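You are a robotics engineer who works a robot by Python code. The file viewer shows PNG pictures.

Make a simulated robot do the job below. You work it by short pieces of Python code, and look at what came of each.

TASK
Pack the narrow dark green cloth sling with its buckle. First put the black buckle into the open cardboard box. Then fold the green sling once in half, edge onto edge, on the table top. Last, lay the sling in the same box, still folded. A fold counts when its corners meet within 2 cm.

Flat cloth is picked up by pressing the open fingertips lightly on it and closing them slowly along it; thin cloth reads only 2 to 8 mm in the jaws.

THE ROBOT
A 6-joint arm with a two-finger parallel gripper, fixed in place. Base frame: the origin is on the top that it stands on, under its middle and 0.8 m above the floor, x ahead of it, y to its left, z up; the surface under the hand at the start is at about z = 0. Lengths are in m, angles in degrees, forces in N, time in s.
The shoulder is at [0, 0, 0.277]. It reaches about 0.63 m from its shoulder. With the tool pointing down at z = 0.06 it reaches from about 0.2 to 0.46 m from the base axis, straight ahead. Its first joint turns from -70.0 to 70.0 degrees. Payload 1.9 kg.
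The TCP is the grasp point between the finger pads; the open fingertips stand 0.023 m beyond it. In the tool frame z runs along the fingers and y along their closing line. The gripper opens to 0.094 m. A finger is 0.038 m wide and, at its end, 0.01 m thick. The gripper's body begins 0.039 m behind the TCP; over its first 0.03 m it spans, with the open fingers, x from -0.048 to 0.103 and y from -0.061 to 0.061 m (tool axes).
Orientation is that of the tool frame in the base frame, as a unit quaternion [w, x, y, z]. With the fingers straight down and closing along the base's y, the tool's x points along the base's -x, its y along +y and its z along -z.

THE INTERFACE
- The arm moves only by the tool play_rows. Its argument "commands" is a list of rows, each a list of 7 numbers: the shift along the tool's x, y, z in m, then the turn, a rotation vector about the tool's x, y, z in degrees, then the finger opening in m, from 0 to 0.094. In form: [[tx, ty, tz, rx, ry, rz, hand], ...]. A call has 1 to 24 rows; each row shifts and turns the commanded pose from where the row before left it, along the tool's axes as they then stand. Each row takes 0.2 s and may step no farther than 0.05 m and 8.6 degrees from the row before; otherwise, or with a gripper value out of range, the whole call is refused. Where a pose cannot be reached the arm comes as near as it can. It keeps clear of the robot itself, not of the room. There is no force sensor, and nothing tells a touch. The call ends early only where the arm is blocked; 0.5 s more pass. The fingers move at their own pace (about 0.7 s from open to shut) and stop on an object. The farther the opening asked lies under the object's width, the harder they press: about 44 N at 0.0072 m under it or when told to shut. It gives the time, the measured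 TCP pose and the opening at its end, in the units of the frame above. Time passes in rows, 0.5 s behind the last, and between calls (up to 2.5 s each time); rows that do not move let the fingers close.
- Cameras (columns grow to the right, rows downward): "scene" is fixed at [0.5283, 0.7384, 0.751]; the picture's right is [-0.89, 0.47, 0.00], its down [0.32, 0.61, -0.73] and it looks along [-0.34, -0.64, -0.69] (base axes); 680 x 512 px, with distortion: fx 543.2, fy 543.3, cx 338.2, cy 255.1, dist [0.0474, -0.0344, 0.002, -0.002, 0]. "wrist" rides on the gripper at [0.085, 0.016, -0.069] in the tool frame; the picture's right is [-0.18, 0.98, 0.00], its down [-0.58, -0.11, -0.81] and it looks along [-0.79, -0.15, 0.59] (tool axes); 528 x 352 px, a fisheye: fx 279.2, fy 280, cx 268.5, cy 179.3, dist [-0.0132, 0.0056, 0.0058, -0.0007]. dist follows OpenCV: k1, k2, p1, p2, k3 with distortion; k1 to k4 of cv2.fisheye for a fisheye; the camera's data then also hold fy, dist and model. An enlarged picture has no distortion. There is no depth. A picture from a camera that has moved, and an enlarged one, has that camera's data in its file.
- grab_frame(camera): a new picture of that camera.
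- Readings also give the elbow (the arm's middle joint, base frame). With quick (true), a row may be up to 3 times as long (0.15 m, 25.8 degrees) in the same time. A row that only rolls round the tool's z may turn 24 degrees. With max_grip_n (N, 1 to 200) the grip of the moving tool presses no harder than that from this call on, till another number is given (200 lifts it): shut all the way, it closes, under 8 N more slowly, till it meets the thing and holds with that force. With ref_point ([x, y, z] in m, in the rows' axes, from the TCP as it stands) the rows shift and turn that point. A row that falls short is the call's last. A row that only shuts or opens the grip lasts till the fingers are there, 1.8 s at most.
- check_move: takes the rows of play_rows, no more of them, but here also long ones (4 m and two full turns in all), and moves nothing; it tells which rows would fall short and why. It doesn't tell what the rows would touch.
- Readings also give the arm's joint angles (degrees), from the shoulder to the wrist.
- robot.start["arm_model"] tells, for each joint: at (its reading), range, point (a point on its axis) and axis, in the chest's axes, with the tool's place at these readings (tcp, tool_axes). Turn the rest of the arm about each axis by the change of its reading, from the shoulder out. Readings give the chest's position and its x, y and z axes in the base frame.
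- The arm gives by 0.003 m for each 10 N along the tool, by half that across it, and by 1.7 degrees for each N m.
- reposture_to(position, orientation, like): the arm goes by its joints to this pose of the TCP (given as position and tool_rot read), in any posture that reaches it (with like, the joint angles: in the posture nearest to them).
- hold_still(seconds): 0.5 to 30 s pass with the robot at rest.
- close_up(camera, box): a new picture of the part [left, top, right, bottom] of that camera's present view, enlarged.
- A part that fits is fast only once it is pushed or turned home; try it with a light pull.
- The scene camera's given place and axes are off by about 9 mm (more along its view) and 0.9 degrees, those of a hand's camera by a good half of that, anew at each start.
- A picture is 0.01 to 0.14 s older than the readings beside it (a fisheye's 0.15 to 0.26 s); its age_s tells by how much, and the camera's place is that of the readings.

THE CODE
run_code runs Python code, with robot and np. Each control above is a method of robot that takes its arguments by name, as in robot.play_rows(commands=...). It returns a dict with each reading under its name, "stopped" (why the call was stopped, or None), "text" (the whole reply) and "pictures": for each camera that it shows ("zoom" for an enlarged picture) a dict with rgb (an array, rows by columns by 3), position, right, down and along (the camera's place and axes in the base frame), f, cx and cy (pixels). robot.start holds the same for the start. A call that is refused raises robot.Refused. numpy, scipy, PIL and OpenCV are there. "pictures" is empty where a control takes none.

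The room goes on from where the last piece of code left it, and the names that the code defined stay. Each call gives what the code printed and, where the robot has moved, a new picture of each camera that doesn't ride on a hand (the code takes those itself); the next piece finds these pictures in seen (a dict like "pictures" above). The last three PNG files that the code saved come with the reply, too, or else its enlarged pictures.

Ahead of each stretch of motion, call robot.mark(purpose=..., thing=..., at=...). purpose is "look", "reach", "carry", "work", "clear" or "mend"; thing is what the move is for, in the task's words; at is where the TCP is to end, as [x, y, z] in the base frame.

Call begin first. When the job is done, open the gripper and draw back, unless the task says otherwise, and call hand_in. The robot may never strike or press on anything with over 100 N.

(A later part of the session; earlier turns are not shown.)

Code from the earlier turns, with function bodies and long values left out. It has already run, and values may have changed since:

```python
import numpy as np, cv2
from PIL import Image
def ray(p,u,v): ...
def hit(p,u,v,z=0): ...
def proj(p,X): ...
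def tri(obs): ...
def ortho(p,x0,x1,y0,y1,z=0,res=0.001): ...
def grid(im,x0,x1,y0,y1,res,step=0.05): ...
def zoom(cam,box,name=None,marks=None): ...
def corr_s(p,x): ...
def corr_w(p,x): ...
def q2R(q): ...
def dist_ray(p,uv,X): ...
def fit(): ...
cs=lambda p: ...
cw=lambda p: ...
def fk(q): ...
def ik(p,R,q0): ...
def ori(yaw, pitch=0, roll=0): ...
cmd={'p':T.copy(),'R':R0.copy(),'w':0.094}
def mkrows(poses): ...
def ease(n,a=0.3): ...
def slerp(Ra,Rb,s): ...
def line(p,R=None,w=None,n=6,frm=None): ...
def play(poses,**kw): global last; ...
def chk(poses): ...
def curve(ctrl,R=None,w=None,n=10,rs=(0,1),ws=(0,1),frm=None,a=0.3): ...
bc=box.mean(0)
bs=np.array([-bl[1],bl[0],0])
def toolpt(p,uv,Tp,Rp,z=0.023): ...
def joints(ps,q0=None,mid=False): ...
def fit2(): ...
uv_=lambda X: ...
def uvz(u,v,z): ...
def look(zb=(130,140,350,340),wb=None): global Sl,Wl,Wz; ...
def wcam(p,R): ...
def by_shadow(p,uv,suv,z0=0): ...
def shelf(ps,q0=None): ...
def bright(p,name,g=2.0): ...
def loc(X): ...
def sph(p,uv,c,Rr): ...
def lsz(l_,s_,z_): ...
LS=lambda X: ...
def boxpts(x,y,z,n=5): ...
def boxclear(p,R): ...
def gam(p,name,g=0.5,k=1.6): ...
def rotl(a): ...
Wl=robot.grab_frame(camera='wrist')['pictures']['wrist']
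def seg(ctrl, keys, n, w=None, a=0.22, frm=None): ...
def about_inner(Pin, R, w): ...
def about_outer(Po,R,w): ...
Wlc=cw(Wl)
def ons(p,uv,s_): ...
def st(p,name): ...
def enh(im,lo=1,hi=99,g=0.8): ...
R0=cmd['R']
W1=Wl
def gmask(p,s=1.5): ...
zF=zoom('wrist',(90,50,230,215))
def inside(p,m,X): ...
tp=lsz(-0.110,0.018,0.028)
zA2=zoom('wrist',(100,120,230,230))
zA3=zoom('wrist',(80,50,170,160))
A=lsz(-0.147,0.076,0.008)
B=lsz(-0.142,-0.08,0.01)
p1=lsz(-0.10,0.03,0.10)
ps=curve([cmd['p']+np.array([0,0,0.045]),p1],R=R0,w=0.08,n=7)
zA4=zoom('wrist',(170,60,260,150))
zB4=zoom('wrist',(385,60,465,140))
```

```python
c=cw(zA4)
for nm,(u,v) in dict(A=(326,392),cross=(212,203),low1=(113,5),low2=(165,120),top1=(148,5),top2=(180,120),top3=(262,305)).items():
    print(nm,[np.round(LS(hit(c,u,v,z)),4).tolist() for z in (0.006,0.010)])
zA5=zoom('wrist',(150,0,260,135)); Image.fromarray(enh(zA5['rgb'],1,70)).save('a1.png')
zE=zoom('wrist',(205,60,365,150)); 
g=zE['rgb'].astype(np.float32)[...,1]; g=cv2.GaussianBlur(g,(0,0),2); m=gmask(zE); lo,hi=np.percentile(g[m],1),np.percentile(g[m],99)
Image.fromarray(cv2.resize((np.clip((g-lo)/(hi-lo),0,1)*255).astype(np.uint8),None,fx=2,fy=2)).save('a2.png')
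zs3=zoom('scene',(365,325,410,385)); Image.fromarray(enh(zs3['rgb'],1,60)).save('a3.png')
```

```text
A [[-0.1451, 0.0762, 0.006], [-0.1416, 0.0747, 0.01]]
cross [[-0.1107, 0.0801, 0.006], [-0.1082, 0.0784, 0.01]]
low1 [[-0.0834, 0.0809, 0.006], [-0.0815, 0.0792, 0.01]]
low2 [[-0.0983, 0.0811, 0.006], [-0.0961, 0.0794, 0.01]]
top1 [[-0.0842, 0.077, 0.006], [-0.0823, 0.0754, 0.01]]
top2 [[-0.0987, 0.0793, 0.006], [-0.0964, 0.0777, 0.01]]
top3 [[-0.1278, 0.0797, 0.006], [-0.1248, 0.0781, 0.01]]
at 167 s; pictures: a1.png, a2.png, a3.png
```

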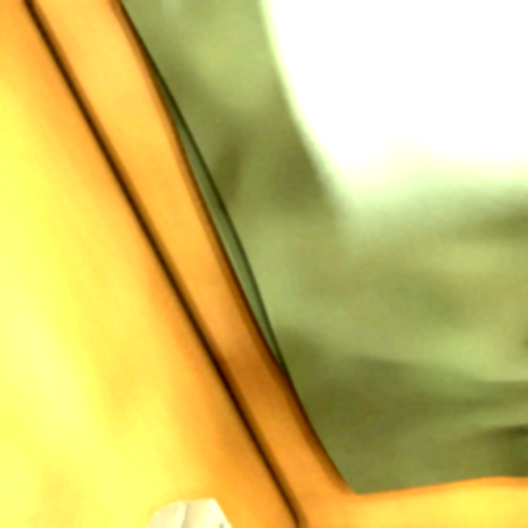

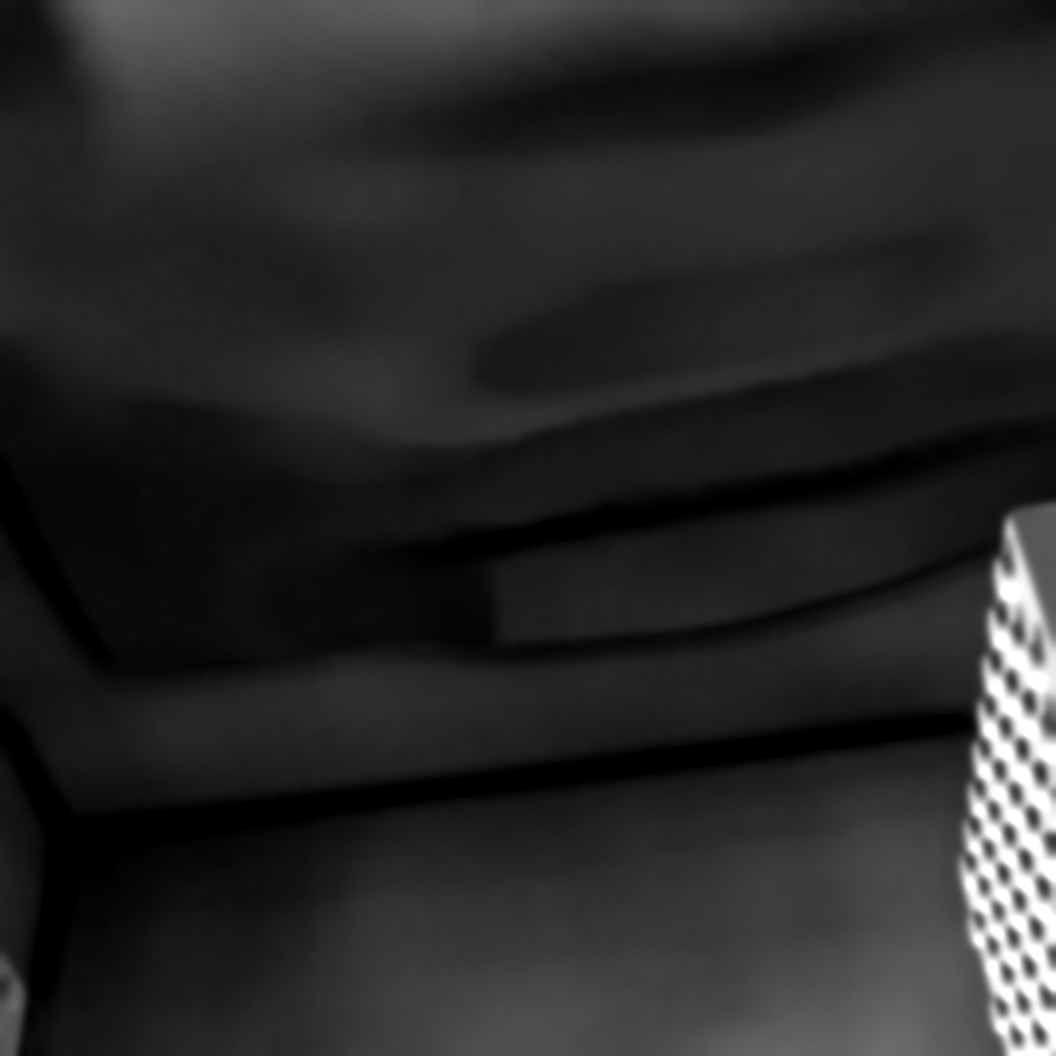

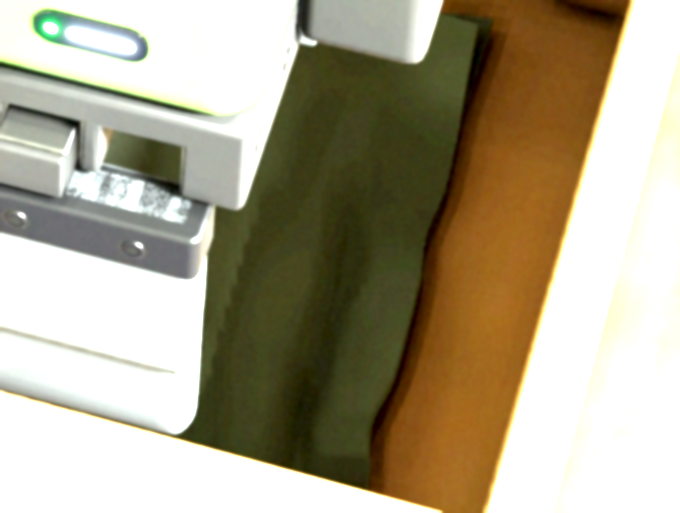

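```python
A=lsz(-0.145,0.076,0.006);E=lsz(-0.10,0.081,0.006)
for yaw,P,pit in [(180,(-0.10,0.05,0.125),0),(190,(-0.11,0.04,0.125),0),(200,(-0.11,0.035,0.12),0),(190,(-0.10,0.04,0.11),0),(200,(-0.10,0.033,0.10),0),(210,(-0.10,0.025,0.10),0)]:
    R_=ori(yaw,pit,0);c=wcam(lsz(*P),R_);cp=LS(cw(c)['position'])
    # lowest s on the floor seen past the far rim
    srim=0.0925;smax=srim-(cp[1]-srim)*(0.101-0.005)/(cp[2]-0.101) if cp[1]>srim else 0.0925
    ps=line(lsz(*P),R_,0.08,n=max(6,int(abs(yaw-135.6)/5.5)))
    print(yaw,P,'cam',np.round(cp,3),'floor seen to s',round(smax,4),np.round(proj(c,np.array([A,E]))*2).tolist(),boxclear(lsz(*P),R_),np.round(joints(ps)[-1],1))
print(robot.start['arm_model'])
```

```text
180 (-0.1, 0.05, 0.125) cam [-0.022  0.108  0.188] floor seen to s 0.0754 [[419.0, 149.0], [465.0, 52.0]] [0.034 0.122 0.104 0.004] [ -48.    60.8    0.    62.1  -18.3   67.  -150.3    0. ]
190 (-0.11, 0.04, 0.125) cam [-0.043  0.111  0.188] floor seen to s 0.0725 [[402.0, 100.0], [470.0, 2.0]] [0.022 0.139 0.098 0.016] [ -49.5   58.5    0.    67.4  -17.1   63.3 -157.7    0. ]
200 (-0.11, 0.035, 0.12) cam [-0.056  0.116  0.183] floor seen to s 0.0648 [[388.0, 75.0], [479.0, -15.0]] [0.022 0.149 0.095 0.025] [ -49.5   58.     0.    70.2  -16.3   60.6 -166.8    0. ]
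190 (-0.1, 0.04, 0.11) cam [-0.033  0.111  0.173] floor seen to s 0.0683 [[378.0, 138.0], [445.0, 38.0]] [0.032 0.123 0.091 0.016] [ -48.1   60.4    0.    67.9  -16.3   60.5 -158.2    0. ]
200 (-0.1, 0.033, 0.1) cam [-0.046  0.114  0.163] floor seen to s 0.059 [[350.0, 115.0], [442.0, 18.0]] [0.032 0.131 0.083 0.027] [ -48.1   60.3    0.    71.5  -15.    56.3 -166.9    0. ]
210 (-0.1, 0.025, 0.1) cam [-0.061  0.114  0.163] floor seen to s 0.0589 [[336.0, 68.0], [452.0, -19.0]] [0.033 0.135 0.076 0.039] [ -49.    58.1    0.    77.1  -15.6   51.4 -172.     0. ]
{'at': [-0.76, 0.68, 0.0, 83.02, -40.03, 118.59, -39.3], 'range': [[-68.0, 68.0], [-84.0, 118.0], [0.0, 0.0], [2.0, 147.0], [-164.0, 164.0], [-164.0, 164.0], [-172.0, 172.0]], 'point': [[0.0, 0.0, -0.107], [0.0, 0.0, 0.0], [0.0009, 0.0, 0.0773], [0.0274, 0.0004, 0.2573], [0.0891, 0.0012, 0.2886], [0.2259, 0.003, 0.3037], [0.2259, 0.0031, 0.2437]], 'axis': [[0.0, 0.0, -1.0], [-0.0133, 0.9999, 0.0], [0.0, 0.0, 0.0], [-0.0133, 0.9999, 0.0], [0.9939, 0.0132, 0.1099], [0.5495, 0.6704, -0.4986], [0.0012, 0.0014, -1.0]], 'slides': [False, False, False, False, False, False, False], 'tcp': [0.2261, 0.0032, 0.1367], 'tool_axes': [[-1.0, 0.0007, -0.0012], [0.0007, 1.0, 0.0014], [0.0012, 0.0014, -1.0]]}
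at 167 s; pictures: none, as the robot has not moved
```

```python
R1=ori(180,0,0);p1=lsz(-0.092,0.043,0.135)
ps=line(p1,R1,0.08,n=8)
print([boxclear(q[0],q[1]).min() for q in ps]);chk(ps);print(shelf(ps)[0])
robot.mark(purpose='look',thing='green sling',at=[float(x) for x in p1])
r=play(ps)
look((330,270,450,390))
W4p=Wl
uv=proj(cw(Wl),np.array([A,E]));print(uv,LS(cw(Wl)['position']))
u,v=uv.mean(0); zA6=zoom('wrist',(int(u-45),max(0,int(v-45)),int(u+45),max(0,int(v-45))+90))
Image.fromarray(cv2.resize(enh(zA6['rgb'],1,60),None,fx=1.6,fy=1.6)).save('a1.png')
Image.fromarray(enh(cv2.resize(Wl['rgb'],(1056,704),interpolation=cv2.INTER_CUBIC),1,80)).save('w0.png')
```

```text
[np.float64(0.026), np.float64(0.022), np.float64(0.019), np.float64(0.016), np.float64(0.014), np.float64(0.012), np.float64(0.014), np.float64(0.015)]
n 8 max step 0.0061 7.1
every row is in reach
[0.22  0.219 0.217 0.216 0.215 0.214 0.213 0.213]
t 168.7 pos [0.2818, 0.3004, 0.134] err [-0.0002 -0.0015 -0.001 ] rot err [ 0.    0.11 -0.23] w 0.0793 q [-46.9, 57.6, 0.0, 66.4, -17.7, 65.6, -150.8] stopped None
[[198.6144  71.0511]
 [218.3619  24.3314]] [-0.0158  0.0947  0.2008]
at 169 s; pictures: scene, g0.png, a1.png, w0.png
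```

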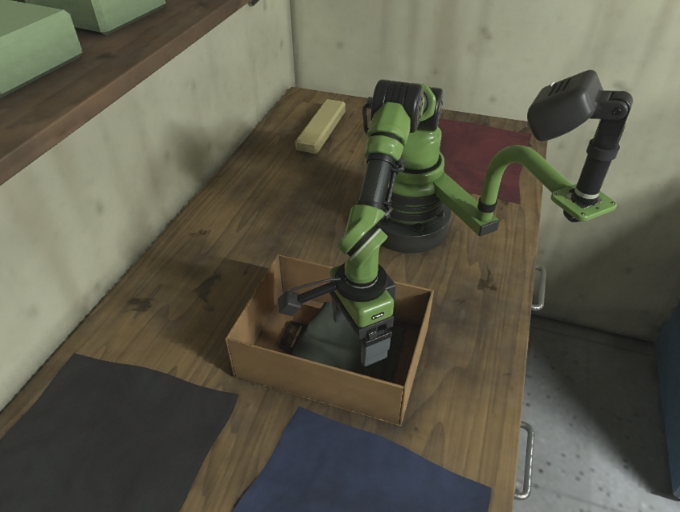

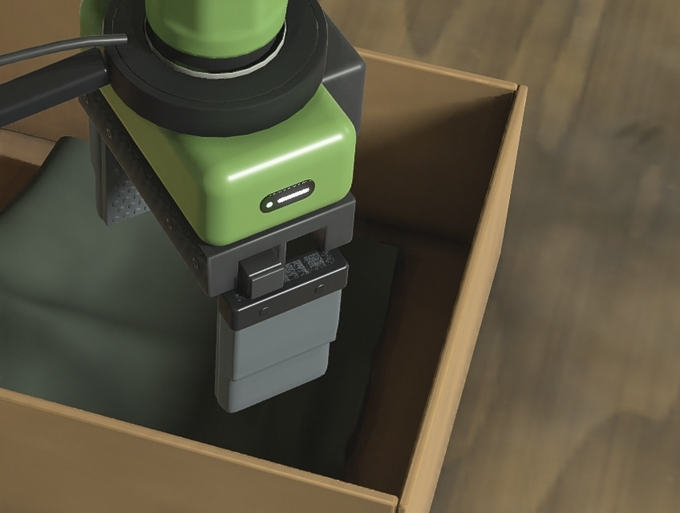

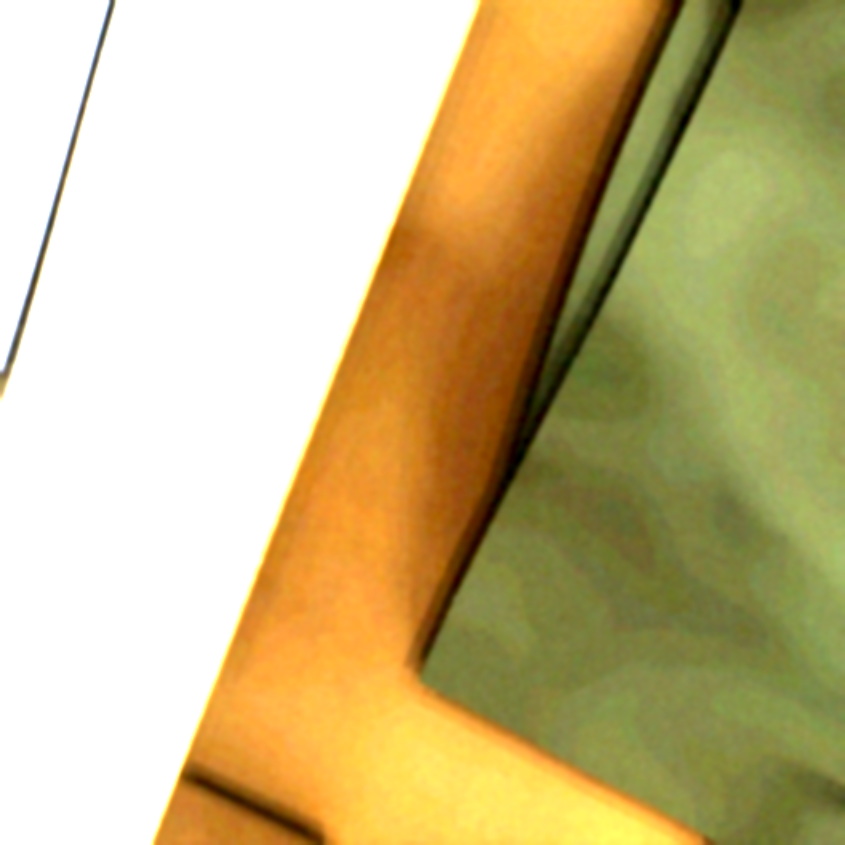

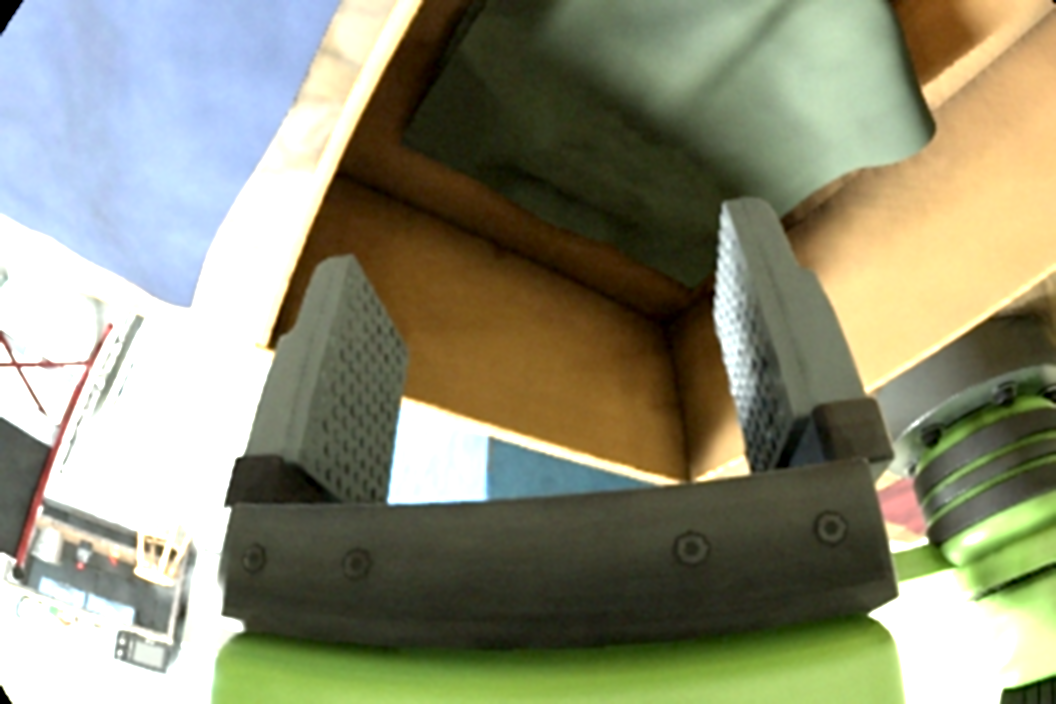

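```python
c=cw(zA6)
X,e=tri([(c,421/1.6,682/1.6),(cw(zA4),326,392)]);print('A',LS(X),e)
for nm,(u,v) in dict(A=(421,682),cross=(508,478),l1=(685,2),l2=(597,220),l3=(548,360),l4=(525,430),t1=(743,2),t2=(600,315),t3=(470,580)).items():
    print(nm,[np.round(LS(hit(c,u/1.6,v/1.6,z)),4).tolist() for z in (0.006,0.010)])
u,v=proj(cw(W4p),lsz(-0.128,0.076,0.006))[0]
zA7=zoom('wrist',(int(u-24),int(v-24),int(u+24),int(v+24)))
Image.fromarray(cv2.resize(enh(zA7['rgb'],0.2,85),None,fx=1.8,fy=1.8,interpolation=cv2.INTER_CUBIC)).save('a1.png')
zE2=zoom('wrist',(195,20,365,150))
g=zE2['rgb'].astype(np.float32).mean(2); g=cv2.GaussianBlur(g,(0,0),1.5); m=gmask(zE2)&(g<np.percentile(g,60)); lo,hi=np.percentile(g[m],1),np.percentile(g[m],90)
Image.fromarray(cv2.resize((np.clip((g-lo)/(hi-lo),0,1)*255).astype(np.uint8),None,fx=2,fy=2)).save('a2.png')
```

```text
A [-0.1427  0.0748  0.0094] [0.0004 0.0004]
A [[-0.1455, 0.0743, 0.006], [-0.1428, 0.0747, 0.01]]
cross [[-0.1183, 0.0753, 0.006], [-0.1162, 0.0757, 0.01]]
l1 [[-0.0717, 0.079, 0.006], [-0.0706, 0.0794, 0.01]]
l2 [[-0.0912, 0.0781, 0.006], [-0.0897, 0.0784, 0.01]]
l3 [[-0.1052, 0.0767, 0.006], [-0.1034, 0.0771, 0.01]]
l4 [[-0.1128, 0.0758, 0.006], [-0.1108, 0.0762, 0.01]]
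t1 [[-0.0689, 0.0748, 0.006], [-0.0678, 0.0752, 0.01]]
t2 [[-0.0986, 0.0742, 0.006], [-0.0969, 0.0746, 0.01]]
t3 [[-0.1309, 0.0743, 0.006], [-0.1286, 0.0748, 0.01]]
at 169 s; pictures: a1.png, a2.png
```

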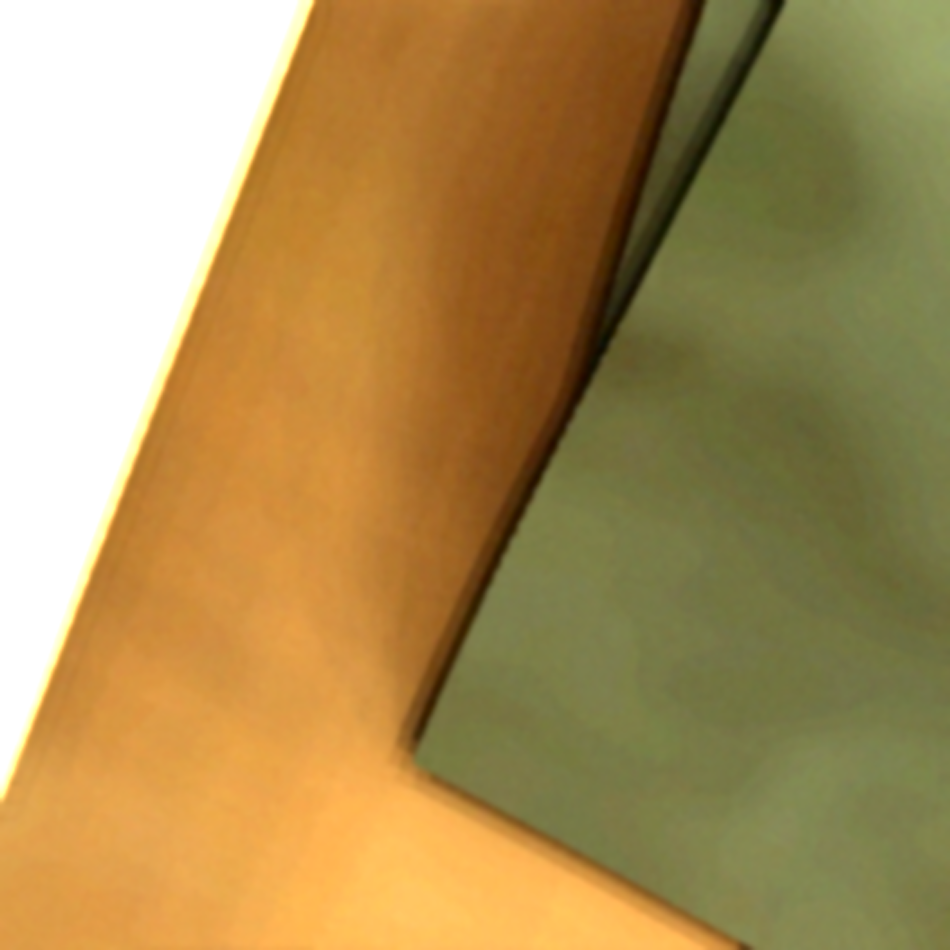

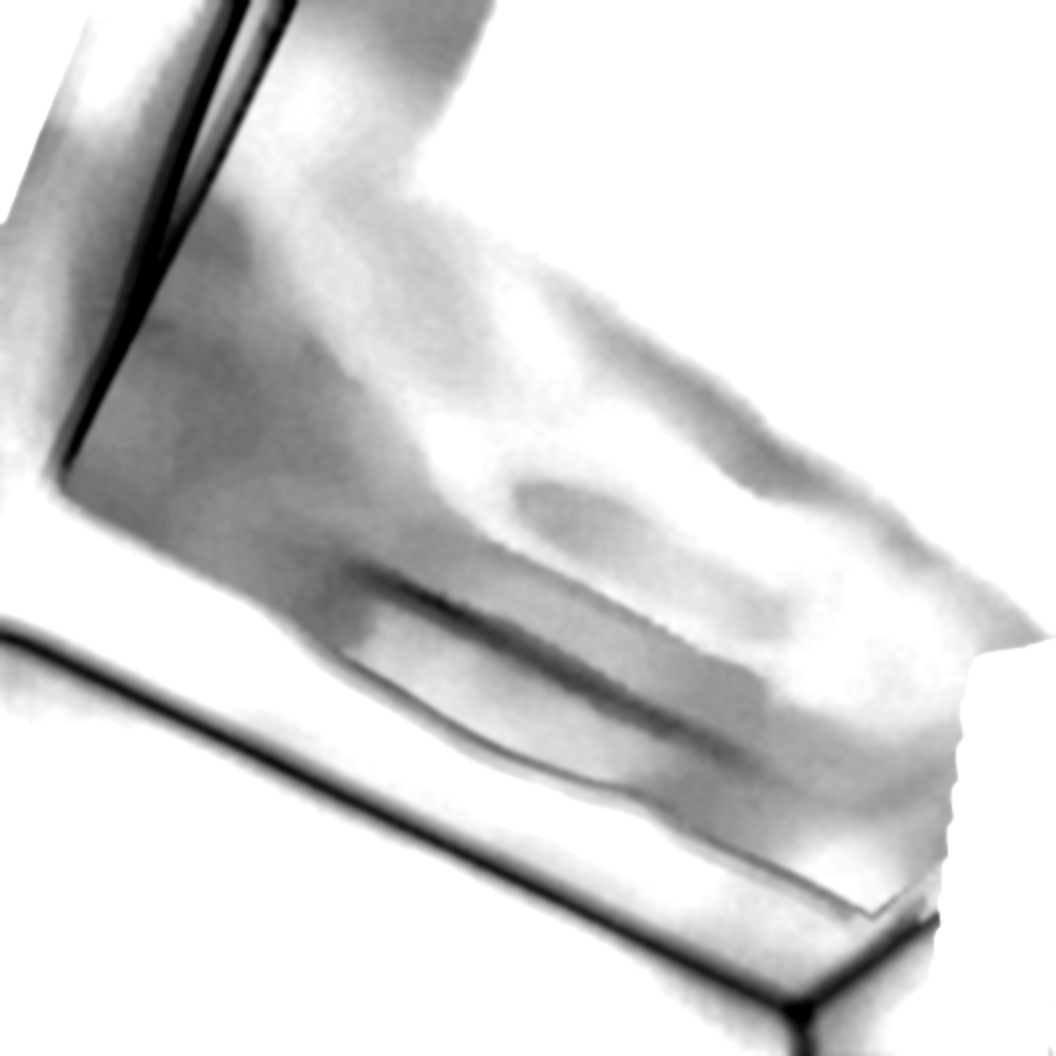

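```python
import os,time
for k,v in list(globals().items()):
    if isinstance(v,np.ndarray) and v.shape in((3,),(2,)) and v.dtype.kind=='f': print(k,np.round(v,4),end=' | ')
print()
print(os.getcwd(),[(f,int(time.time()-os.path.getmtime(f))) for f in sorted(os.listdir('.'),key=os.path.getmtime)])
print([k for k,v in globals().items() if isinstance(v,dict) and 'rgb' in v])
```

```text
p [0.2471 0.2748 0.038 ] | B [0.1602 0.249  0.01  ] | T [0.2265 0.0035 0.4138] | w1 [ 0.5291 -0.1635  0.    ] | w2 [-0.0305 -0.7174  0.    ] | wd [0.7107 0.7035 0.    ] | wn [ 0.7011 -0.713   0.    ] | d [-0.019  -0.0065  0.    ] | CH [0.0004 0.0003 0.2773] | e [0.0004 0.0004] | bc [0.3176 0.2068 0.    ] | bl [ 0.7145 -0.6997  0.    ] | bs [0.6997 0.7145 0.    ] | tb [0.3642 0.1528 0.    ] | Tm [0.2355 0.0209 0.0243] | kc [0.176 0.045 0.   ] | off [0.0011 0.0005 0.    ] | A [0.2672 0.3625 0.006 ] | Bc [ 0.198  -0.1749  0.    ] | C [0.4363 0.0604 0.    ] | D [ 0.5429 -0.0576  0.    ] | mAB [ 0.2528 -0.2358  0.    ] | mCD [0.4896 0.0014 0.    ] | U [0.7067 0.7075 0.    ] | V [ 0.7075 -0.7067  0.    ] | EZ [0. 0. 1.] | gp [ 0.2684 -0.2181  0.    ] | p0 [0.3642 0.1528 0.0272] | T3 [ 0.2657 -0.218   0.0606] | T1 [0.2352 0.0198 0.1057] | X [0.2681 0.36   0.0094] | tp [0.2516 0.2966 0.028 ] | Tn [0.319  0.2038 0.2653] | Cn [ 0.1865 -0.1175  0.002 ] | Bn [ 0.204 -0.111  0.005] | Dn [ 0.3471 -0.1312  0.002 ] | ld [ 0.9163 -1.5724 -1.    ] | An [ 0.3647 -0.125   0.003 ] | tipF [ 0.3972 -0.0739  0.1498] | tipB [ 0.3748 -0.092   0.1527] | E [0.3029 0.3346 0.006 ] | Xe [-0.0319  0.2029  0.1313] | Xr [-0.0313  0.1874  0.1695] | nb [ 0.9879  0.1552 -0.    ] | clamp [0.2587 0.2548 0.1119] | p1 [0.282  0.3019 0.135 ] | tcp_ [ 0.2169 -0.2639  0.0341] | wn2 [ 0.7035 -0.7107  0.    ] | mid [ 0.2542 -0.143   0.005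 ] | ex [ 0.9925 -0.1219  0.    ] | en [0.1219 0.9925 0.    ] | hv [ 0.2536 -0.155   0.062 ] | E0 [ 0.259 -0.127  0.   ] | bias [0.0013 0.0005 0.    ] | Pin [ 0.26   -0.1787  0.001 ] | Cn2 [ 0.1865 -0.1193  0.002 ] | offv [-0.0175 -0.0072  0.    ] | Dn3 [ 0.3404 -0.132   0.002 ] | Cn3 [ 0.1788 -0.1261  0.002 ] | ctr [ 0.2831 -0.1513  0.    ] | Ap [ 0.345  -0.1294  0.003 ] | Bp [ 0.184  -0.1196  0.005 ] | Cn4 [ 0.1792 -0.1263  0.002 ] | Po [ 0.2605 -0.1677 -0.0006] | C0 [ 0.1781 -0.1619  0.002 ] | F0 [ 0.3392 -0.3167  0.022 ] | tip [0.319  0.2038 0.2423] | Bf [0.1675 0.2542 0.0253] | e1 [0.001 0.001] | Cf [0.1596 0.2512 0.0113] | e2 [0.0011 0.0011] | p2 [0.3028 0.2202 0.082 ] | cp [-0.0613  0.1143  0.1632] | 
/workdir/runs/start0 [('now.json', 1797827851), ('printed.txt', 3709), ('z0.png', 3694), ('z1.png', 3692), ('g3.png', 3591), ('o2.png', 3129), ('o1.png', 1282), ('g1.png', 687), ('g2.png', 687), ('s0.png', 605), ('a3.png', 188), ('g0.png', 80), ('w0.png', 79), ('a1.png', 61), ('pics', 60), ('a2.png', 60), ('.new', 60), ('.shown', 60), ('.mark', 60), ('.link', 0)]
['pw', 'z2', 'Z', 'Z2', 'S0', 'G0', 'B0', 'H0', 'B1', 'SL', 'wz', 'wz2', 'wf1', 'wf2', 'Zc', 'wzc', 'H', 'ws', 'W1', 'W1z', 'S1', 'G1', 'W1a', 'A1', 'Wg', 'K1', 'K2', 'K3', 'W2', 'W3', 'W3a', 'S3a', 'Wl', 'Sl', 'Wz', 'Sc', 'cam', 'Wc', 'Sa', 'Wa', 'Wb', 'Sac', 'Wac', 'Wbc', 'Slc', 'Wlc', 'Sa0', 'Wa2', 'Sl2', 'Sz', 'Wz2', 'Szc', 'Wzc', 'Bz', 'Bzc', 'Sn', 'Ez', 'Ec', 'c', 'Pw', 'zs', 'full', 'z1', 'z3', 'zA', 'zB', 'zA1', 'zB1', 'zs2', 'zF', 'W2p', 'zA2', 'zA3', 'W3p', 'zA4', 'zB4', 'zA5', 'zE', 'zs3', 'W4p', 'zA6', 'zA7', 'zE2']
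at 169 s; pictures: none, as the robot has not moved
```

```python
Fp=np.array([lsz(0.015,0.082,0.02),lsz(-0.05,0.08,0.01),lsz(-0.143,0.075,0.01)])
for yaw,P,pit in [(170,(0.04,0.055,0.135),0),(165,(0.03,0.065,0.14),0),(165,(0.03,0.065,0.14),-10),(160,(0.02,0.07,0.14),-10),(170,(0.02,0.06,0.14),-15),(170,(0.03,0.058,0.137),-5)]:
    R_=ori(yaw,pit,0);c=cw(wcam(lsz(*P),R_));cp=LS(c['position'])
    ps=line(lsz(*P),R_,0.08,n=7)
    J=joints(ps)
    print(yaw,P,pit,'cam',np.round(cp,3),np.round(proj(c,Fp)*2).tolist(),min(boxclear(q[0],q[1]).min() for q in ps),np.round(J[-1],1),round(J[:,-1].max(),4),shelf(ps)[0].min())
print(LS(cw(W4p)['position']),LS(cw(wcam(cmd['p'],cmd['R']))['position']))
```

```text
170 (0.04, 0.055, 0.135) 0 cam [0.127 0.099 0.198] [[450.0, 144.0], [414.0, 248.0], [385.0, 361.0]] 0.01 [ -29.5   66.4    0.    46.4  -22.6   79.4 -163.     0. ] 0.0 0.162
165 (0.03, 0.065, 0.14) 0 cam [0.121 0.101 0.203] [[488.0, 129.0], [456.0, 236.0], [431.0, 354.0]] 0.012 [ -31.1   68.8    0.    39.5  -24.7   85.1 -158.6    0. ] 0.0 0.169
165 (0.03, 0.065, 0.14) -10 cam [0.11  0.095 0.219] [[500.0, 176.0], [467.0, 288.0], [439.0, 412.0]] 0.013 [ -33.9   61.9    0.    55.8  -27.    65.7 -144.3    0. ] 0.0 0.17
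160 (0.02, 0.07, 0.14) -10 cam [0.102 0.093 0.219] [[521.0, 160.0], [495.0, 279.0], [475.0, 409.0]] 0.012 [ -35.5   63.5    0.    52.3  -28.7   69.2 -138.9    0. ] 0.0 0.179
170 (0.02, 0.06, 0.14) -15 cam [0.091 0.092 0.226] [[502.0, 170.0], [456.0, 287.0], [413.0, 419.0]] 0.013 [ -36.3   57.3    0.    67.2  -29.3   53.7 -138.3    0. ] 0.0 0.172
170 (0.03, 0.058, 0.137) -5 cam [0.112 0.098 0.208] [[474.0, 146.0], [433.0, 256.0], [398.0, 377.0]] 0.012 [ -32.1   62.6    0.    54.5  -23.1   69.5 -155.1    0. ] 0.0 0.165
[-0.0158  0.0947  0.2008] [-0.0138  0.101   0.1982]
at 169 s; pictures: none, as the robot has not moved
```

```python
R1=ori(170,-5,0);p1=lsz(0.035,0.063,0.141)
ps=line(p1,R1,0.08,n=8)
print([boxclear(q[0],q[1]).min() for q in ps]);chk(ps);print(shelf(ps)[0])
robot.mark(purpose='look',thing='green sling',at=[float(x) for x in p1])
r=play(ps)
look((220,250,450,420))
W5p=Wl
uv=proj(cw(Wl),Fp);print(uv,LS(cw(Wl)['position']))
u,v=uv[0]; zF1=zoom('wrist',(int(u-50),max(0,int(v-40)),int(u+50),max(0,int(v-40))+100))
u,v=(uv[1]+uv[2])/2; zF2=zoom('wrist',(int(u-50),int(v-50),int(u+50),int(v+50)))
Image.fromarray(cv2.resize(np.hstack([enh(zF1['rgb'],1,65),enh(zF2['rgb'],1,60)]),None,fx=1.4,fy=1.4)).save('a1.png')
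Image.fromarray(enh(cv2.resize(Wl['rgb'],(1056,704),interpolation=cv2.INTER_CUBIC),1,85)).save('w0.png')
```

```text
[np.float64(0.014), np.float64(0.013), np.float64(0.013), np.float64(0.014), np.float64(0.015), np.float64(0.015), np.float64(0.016), np.float64(0.016)]
n 8 max step 0.0206 1.79
every row is in reach
[0.21  0.202 0.193 0.185 0.178 0.171 0.167 0.166]
t 170.9 pos [0.3864, 0.2283, 0.1411] err [-0.0003  0.001   0.0001] rot err [-0.23  0.3  -0.01] w 0.0793 q [-31.8, 64.6, 0.0, 48.7, -24.6, 74.6, -157.6] stopped None
[[241.7481  69.8612]
 [220.5194 123.6643]
 [202.2045 183.8394]] [0.1131 0.1015 0.2151]
at 171 s; pictures: scene, g0.png, a1.png, w0.png
```

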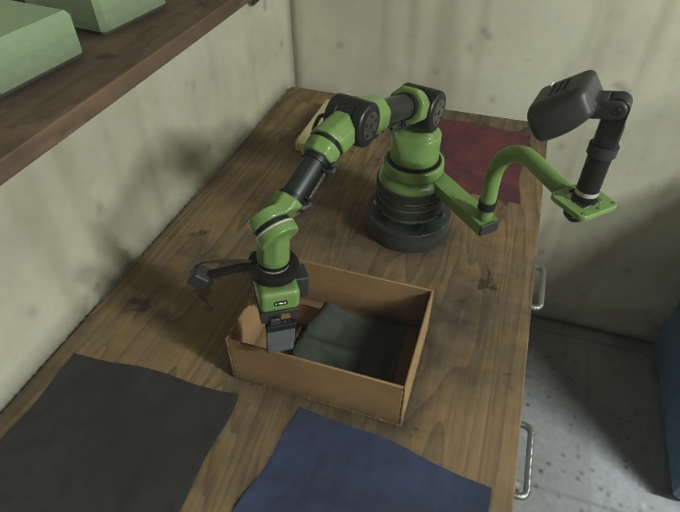

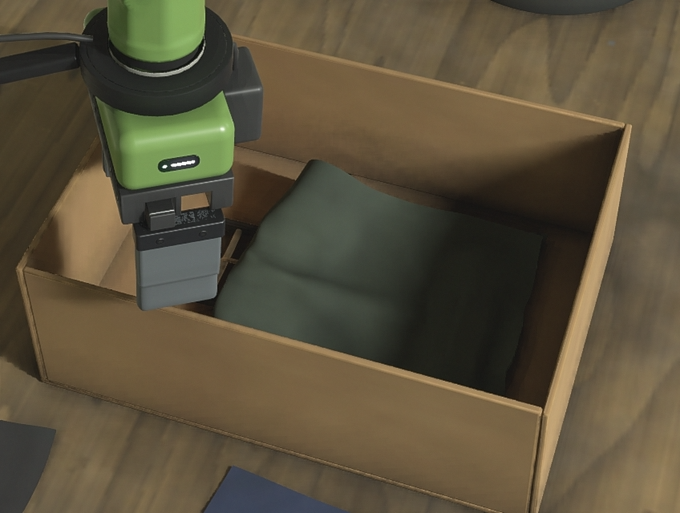

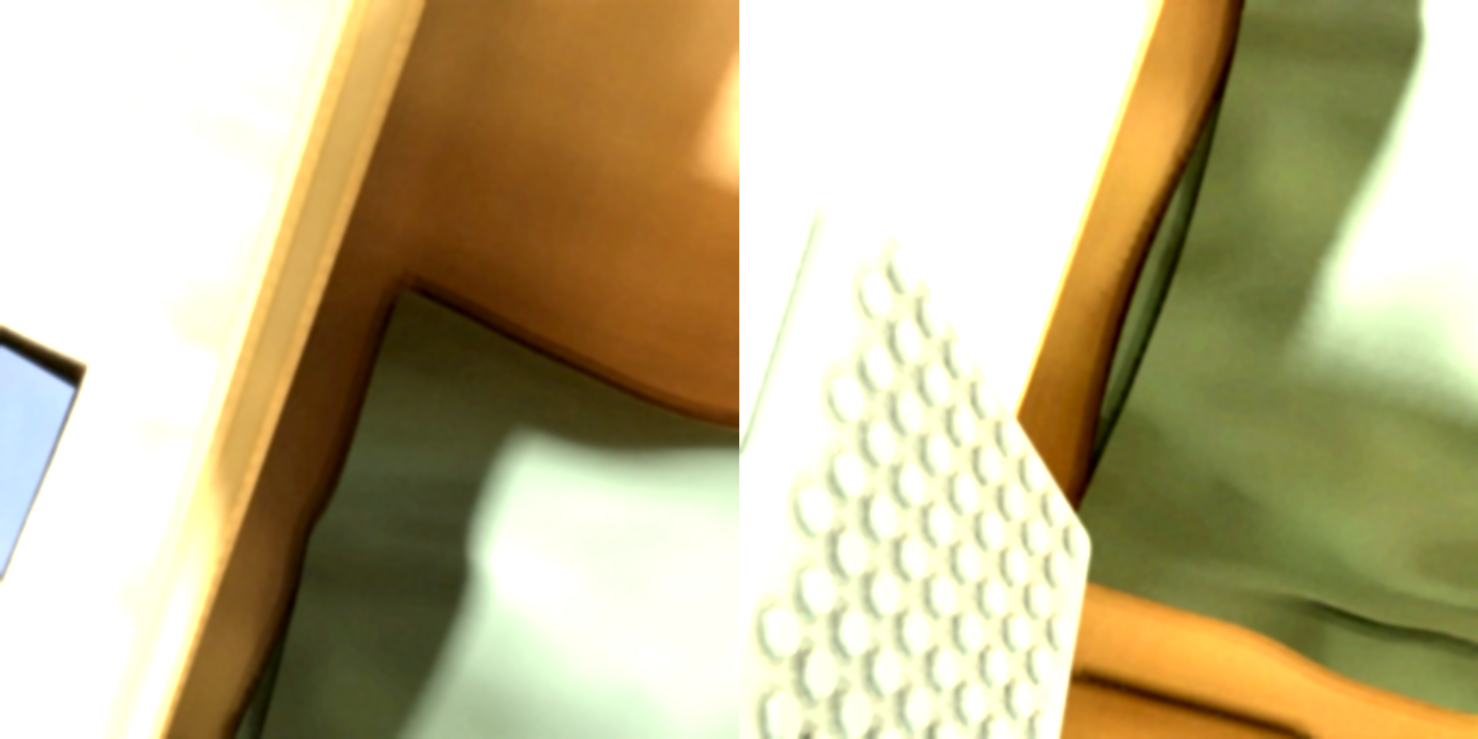

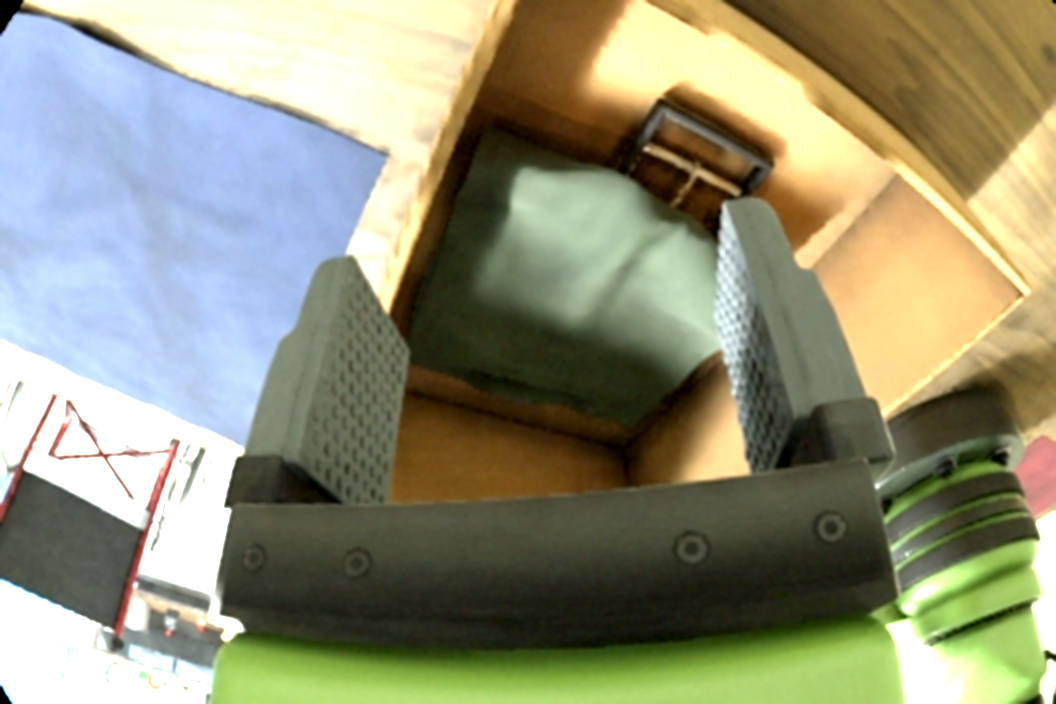

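```python
def outline_left(p,rows,cols,thr=0.86):
    m=gmask(p,1.2);o=[]
    f=cv2.GaussianBlur(p['rgb'].astype(np.float32),(0,0),1.2)
    for v in rows:
        xs_=np.where(m[v,cols[0]:cols[1]]&(f[v,cols[0]:cols[1],1]<70))[0]
        if len(xs_): o.append((cols[0]+xs_.min(),v))
    return o
# outside view: s of the side edge against l
co=cw(zF1)
for (u,v) in [(403,291),(385,330),(370,380),(350,440),(325,510),(305,545),(296,600),(280,660),(266,735)]:
    print((u,v),[np.round(LS(hit(co,u/1.4,v/1.4,z)),4).tolist() for z in (0.01,0.02,0.03)])
ci=cw(zF)
sil=[(124,73),(118,95),(121,120),(130,145),(145,172),(162,191),(182,206),(202,214),(235,221),(258,229),(278,241),(300,260),(320,284)]
def hit_s(c,u,v,s):
    d=ray(c,u,v);p=c['position'];t=(s-(p-bc)@bs)/(d@bs);return p+t*d
for u,v in sil: print((u,v),[np.round(LS(hit_s(ci,u,v,s)),4).tolist() for s in (0.076,0.080,0.084)])
```

```text
(403, 291) [[0.0168, 0.0819, 0.01], [0.0215, 0.0828, 0.02], [0.0262, 0.0838, 0.03]]
(385, 330) [[0.0113, 0.0823, 0.01], [0.0163, 0.0832, 0.02], [0.0212, 0.0842, 0.03]]
(370, 380) [[0.0044, 0.0819, 0.01], [0.0097, 0.0828, 0.02], [0.015, 0.0838, 0.03]]
(350, 440) [[-0.0045, 0.0816, 0.01], [0.0013, 0.0826, 0.02], [0.007, 0.0836, 0.03]]
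(325, 510) [[-0.0156, 0.0815, 0.01], [-0.0093, 0.0825, 0.02], [-0.003, 0.0834, 0.03]]
(305, 545) [[-0.0218, 0.0824, 0.01], [-0.0152, 0.0833, 0.02], [-0.0087, 0.0842, 0.03]]
(296, 600) [[-0.0308, 0.0809, 0.01], [-0.0238, 0.0819, 0.02], [-0.0168, 0.0829, 0.03]]
(280, 660) [[-0.0416, 0.0801, 0.01], [-0.0341, 0.0811, 0.02], [-0.0266, 0.0821, 0.03]]
(266, 735) [[-0.0558, 0.0781, 0.01], [-0.0476, 0.0792, 0.02], [-0.0393, 0.0803, 0.03]]
(124, 73) [[0.0244, 0.076, 0.0238], [0.0224, 0.08, 0.0186], [0.0204, 0.084, 0.0134]]
(118, 95) [[0.0231, 0.076, 0.0288], [0.0211, 0.08, 0.0238], [0.019, 0.084, 0.0188]]
(121, 120) [[0.0205, 0.076, 0.0323], [0.0184, 0.08, 0.0274], [0.0162, 0.084, 0.0226]]
(130, 145) [[0.0172, 0.076, 0.0346], [0.0149, 0.08, 0.0298], [0.0126, 0.084, 0.025]]
(145, 172) [[0.0127, 0.076, 0.036], [0.0102, 0.08, 0.0313], [0.0077, 0.084, 0.0266]]
(162, 191) [[0.0085, 0.076, 0.0357], [0.0058, 0.08, 0.031], [0.0031, 0.084, 0.0263]]
(182, 206) [[0.0038, 0.076, 0.0341], [0.0009, 0.08, 0.0293], [-0.0019, 0.084, 0.0245]]
(202, 214) [[-0.0005, 0.076, 0.031], [-0.0035, 0.08, 0.0261], [-0.0066, 0.084, 0.0211]]
(235, 221) [[-0.0078, 0.076, 0.024], [-0.0111, 0.08, 0.0188], [-0.0145, 0.084, 0.0136]]
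(258, 229) [[-0.0138, 0.076, 0.0193], [-0.0174, 0.08, 0.0138], [-0.0211, 0.084, 0.0084]]
(278, 241) [[-0.0201, 0.076, 0.0158], [-0.024, 0.08, 0.0103], [-0.0279, 0.084, 0.0047]]
(300, 260) [[-0.0284, 0.076, 0.0131], [-0.0326, 0.08, 0.0074], [-0.0369, 0.084, 0.0017]]
(320, 284) [[-0.0374, 0.076, 0.012], [-0.042, 0.08, 0.0062], [-0.0467, 0.084, 0.0005]]
at 171 s; pictures: none, as the robot has not moved
```

```python
print(LS(Wlc['position']),Wlc['rgb'].shape)
zN=zoom('scene',(300,292,410,345))
Image.fromarray(cv2.resize(enh(zN['rgb'],1,85),None,fx=2,fy=2,interpolation=cv2.INTER_CUBIC)).save('a1.png')
im=enh(cv2.resize(Wlc['rgb'][20:140,125:345],None,fx=6,fy=6,interpolation=cv2.INTER_CUBIC),1,85)
Image.fromarray(im).save('a2.png')
im=enh(cv2.resize(W4p['rgb'][0:150,340:490],None,fx=6,fy=6,interpolation=cv2.INTER_CUBIC),1,95)
Image.fromarray(im).save('a3.png')
print(zN['rgb'].shape)
```

```text
[-0.0102 -0.0921  0.3323] (352, 528, 3)
(513, 680, 3)
at 171 s; pictures: a1.png, a2.png, a3.png
```

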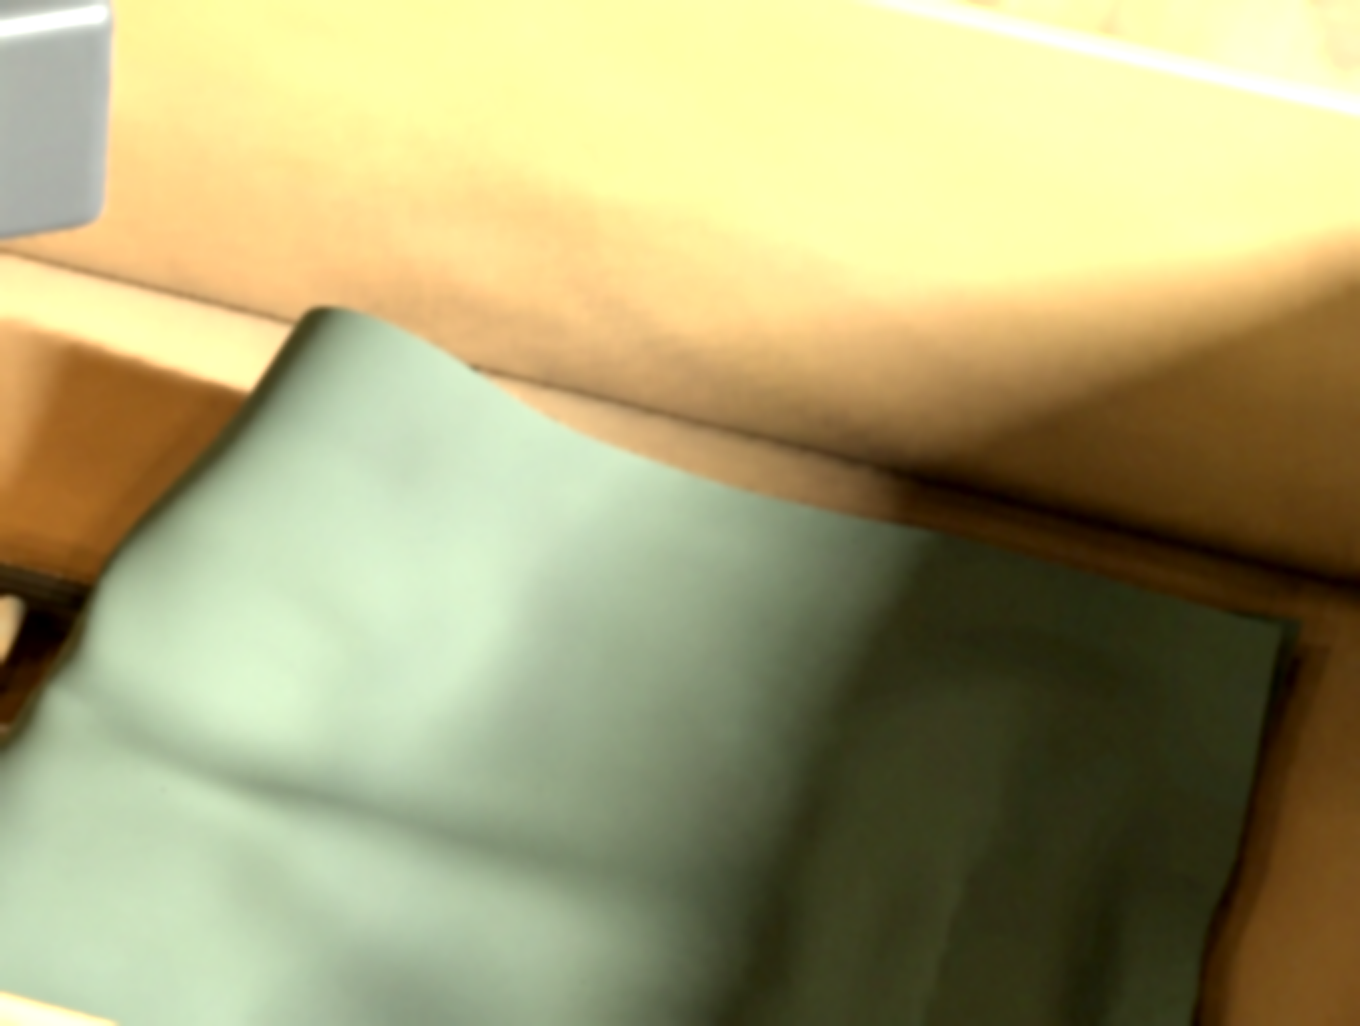

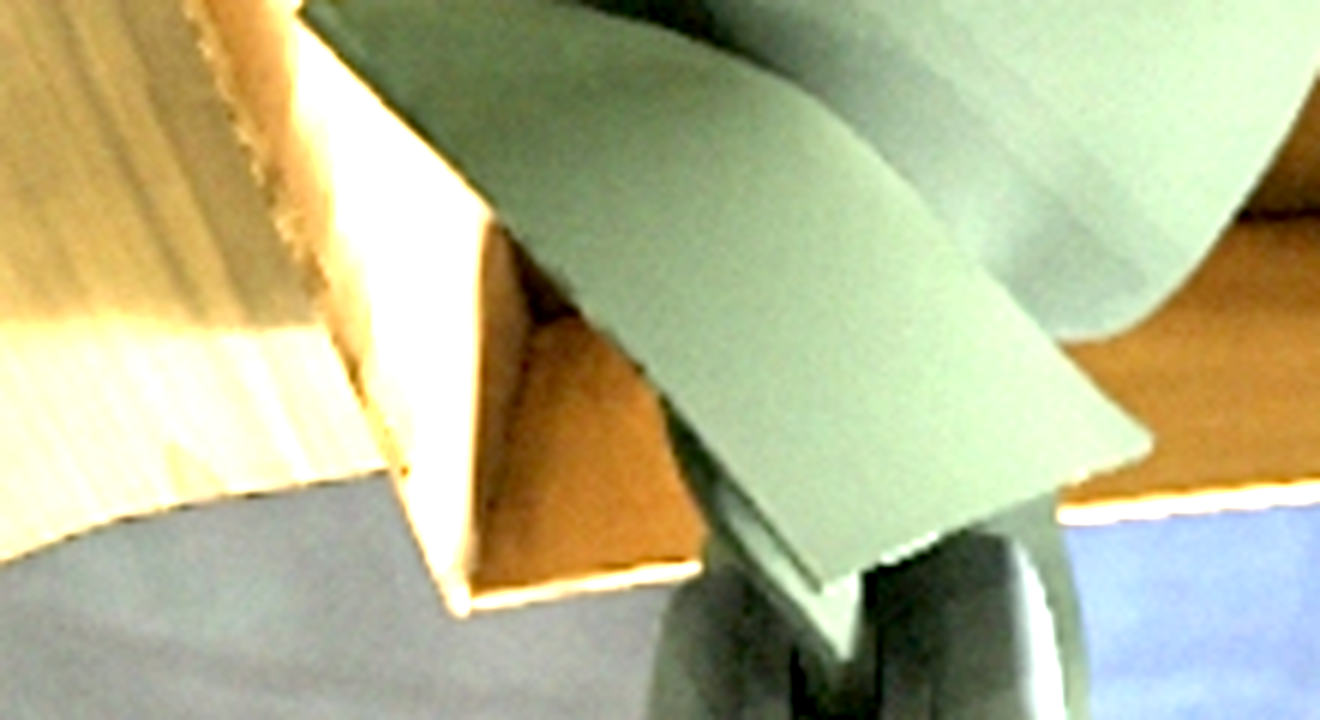

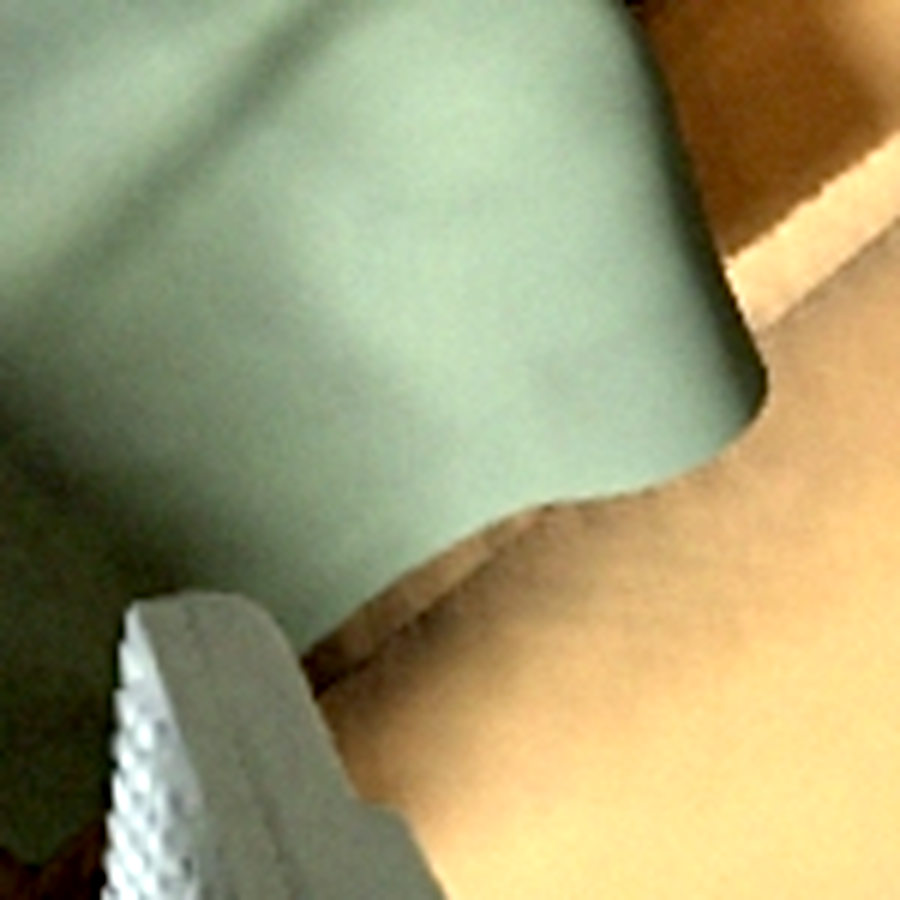

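```python
cN=cs(zN)
sil=[(290,336),(303,316),(316,308),(332,306),(360,312),(400,328),(440,349),(480,372),(530,406),(580,432),(640,456),(700,476),(800,505),(900,526),(1000,549),(1100,577),(1200,606),(1280,627)]
for s_ in(-0.076,-0.08):
    P=np.array([LS(hit_s(cN,u/2,v/2,s_)) for u,v in sil]);print(s_,np.round(P[:,[0,2]],4).tolist(),np.linalg.norm(np.diff(P,axis=0),axis=1).sum())
c4=cw(W4p)
sil4=[(760,345),(768,385),(757,415),(720,450),(660,484),(600,498),(540,507),(480,532),(400,580),(305,650)]
for s_ in(-0.076,-0.08):
    P=np.array([LS(hit_s(c4,340+u/6-0.42,v/6-0.42,s_)) for u,v in sil4]);print(s_,np.round(P[:,[0,2]],4).tolist())
c1=cw(W1)
sil1=[(778,85),(800,105),(807,135),(804,175),(795,205),(785,220)]
for s_ in(-0.076,-0.08):
    P=np.array([LS(hit_s(c1,u/2-0.25,v/2-0.25,s_)) for u,v in sil1]);print(s_,np.round(P[:,[0,2]],4).tolist())
```

```text
-0.076 [[0.006, 0.0276], [0.0039, 0.0326], [0.0018, 0.0349], [-0.0006, 0.0362], [-0.0049, 0.0363], [-0.0109, 0.0349], [-0.0169, 0.0325], [-0.0229, 0.0296], [-0.0304, 0.0248], [-0.0379, 0.0218], [-0.0469, 0.0197], [-0.0559, 0.0185], [-0.0709, 0.0174], [-0.0856, 0.0181], [-0.1003, 0.0183], [-0.1149, 0.0174], [-0.1295, 0.0163], [-0.141, 0.016]] 0.15536331574774023
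-0.08 [[0.0074, 0.0229], [0.0053, 0.0279], [0.0033, 0.0303], [0.0008, 0.0315], [-0.0034, 0.0316], [-0.0095, 0.0302], [-0.0155, 0.0278], [-0.0216, 0.0249], [-0.0291, 0.0201], [-0.0367, 0.017], [-0.0458, 0.0149], [-0.0549, 0.0137], [-0.0699, 0.0126], [-0.0847, 0.0133], [-0.0995, 0.0135], [-0.1142, 0.0126], [-0.1288, 0.0116], [-0.1405, 0.0112]] 0.1563774722556875
-0.076 [[0.0057, 0.0298], [0.0027, 0.0362], [-0.0013, 0.039], [-0.0084, 0.0396], [-0.018, 0.0375], [-0.0261, 0.0325], [-0.0341, 0.0265], [-0.0436, 0.0228], [-0.058, 0.0198], [-0.0766, 0.0184]]
-0.08 [[0.0062, 0.0258], [0.0031, 0.0324], [-0.0009, 0.0352], [-0.0083, 0.0358], [-0.0181, 0.0337], [-0.0264, 0.0286], [-0.0345, 0.0225], [-0.0443, 0.0186], [-0.059, 0.0156], [-0.078, 0.0141]]
-0.076 [[-0.0065, -0.0003], [-0.0036, 0.0173], [-0.0092, 0.024], [-0.0216, 0.0256], [-0.035, 0.0225], [-0.046, 0.0167]]
-0.08 [[-0.0119, -0.0104], [-0.0088, 0.0084], [-0.0148, 0.0155], [-0.028, 0.0172], [-0.0424, 0.0139], [-0.0541, 0.0077]]
at 171 s; pictures: none, as the robot has not moved
```

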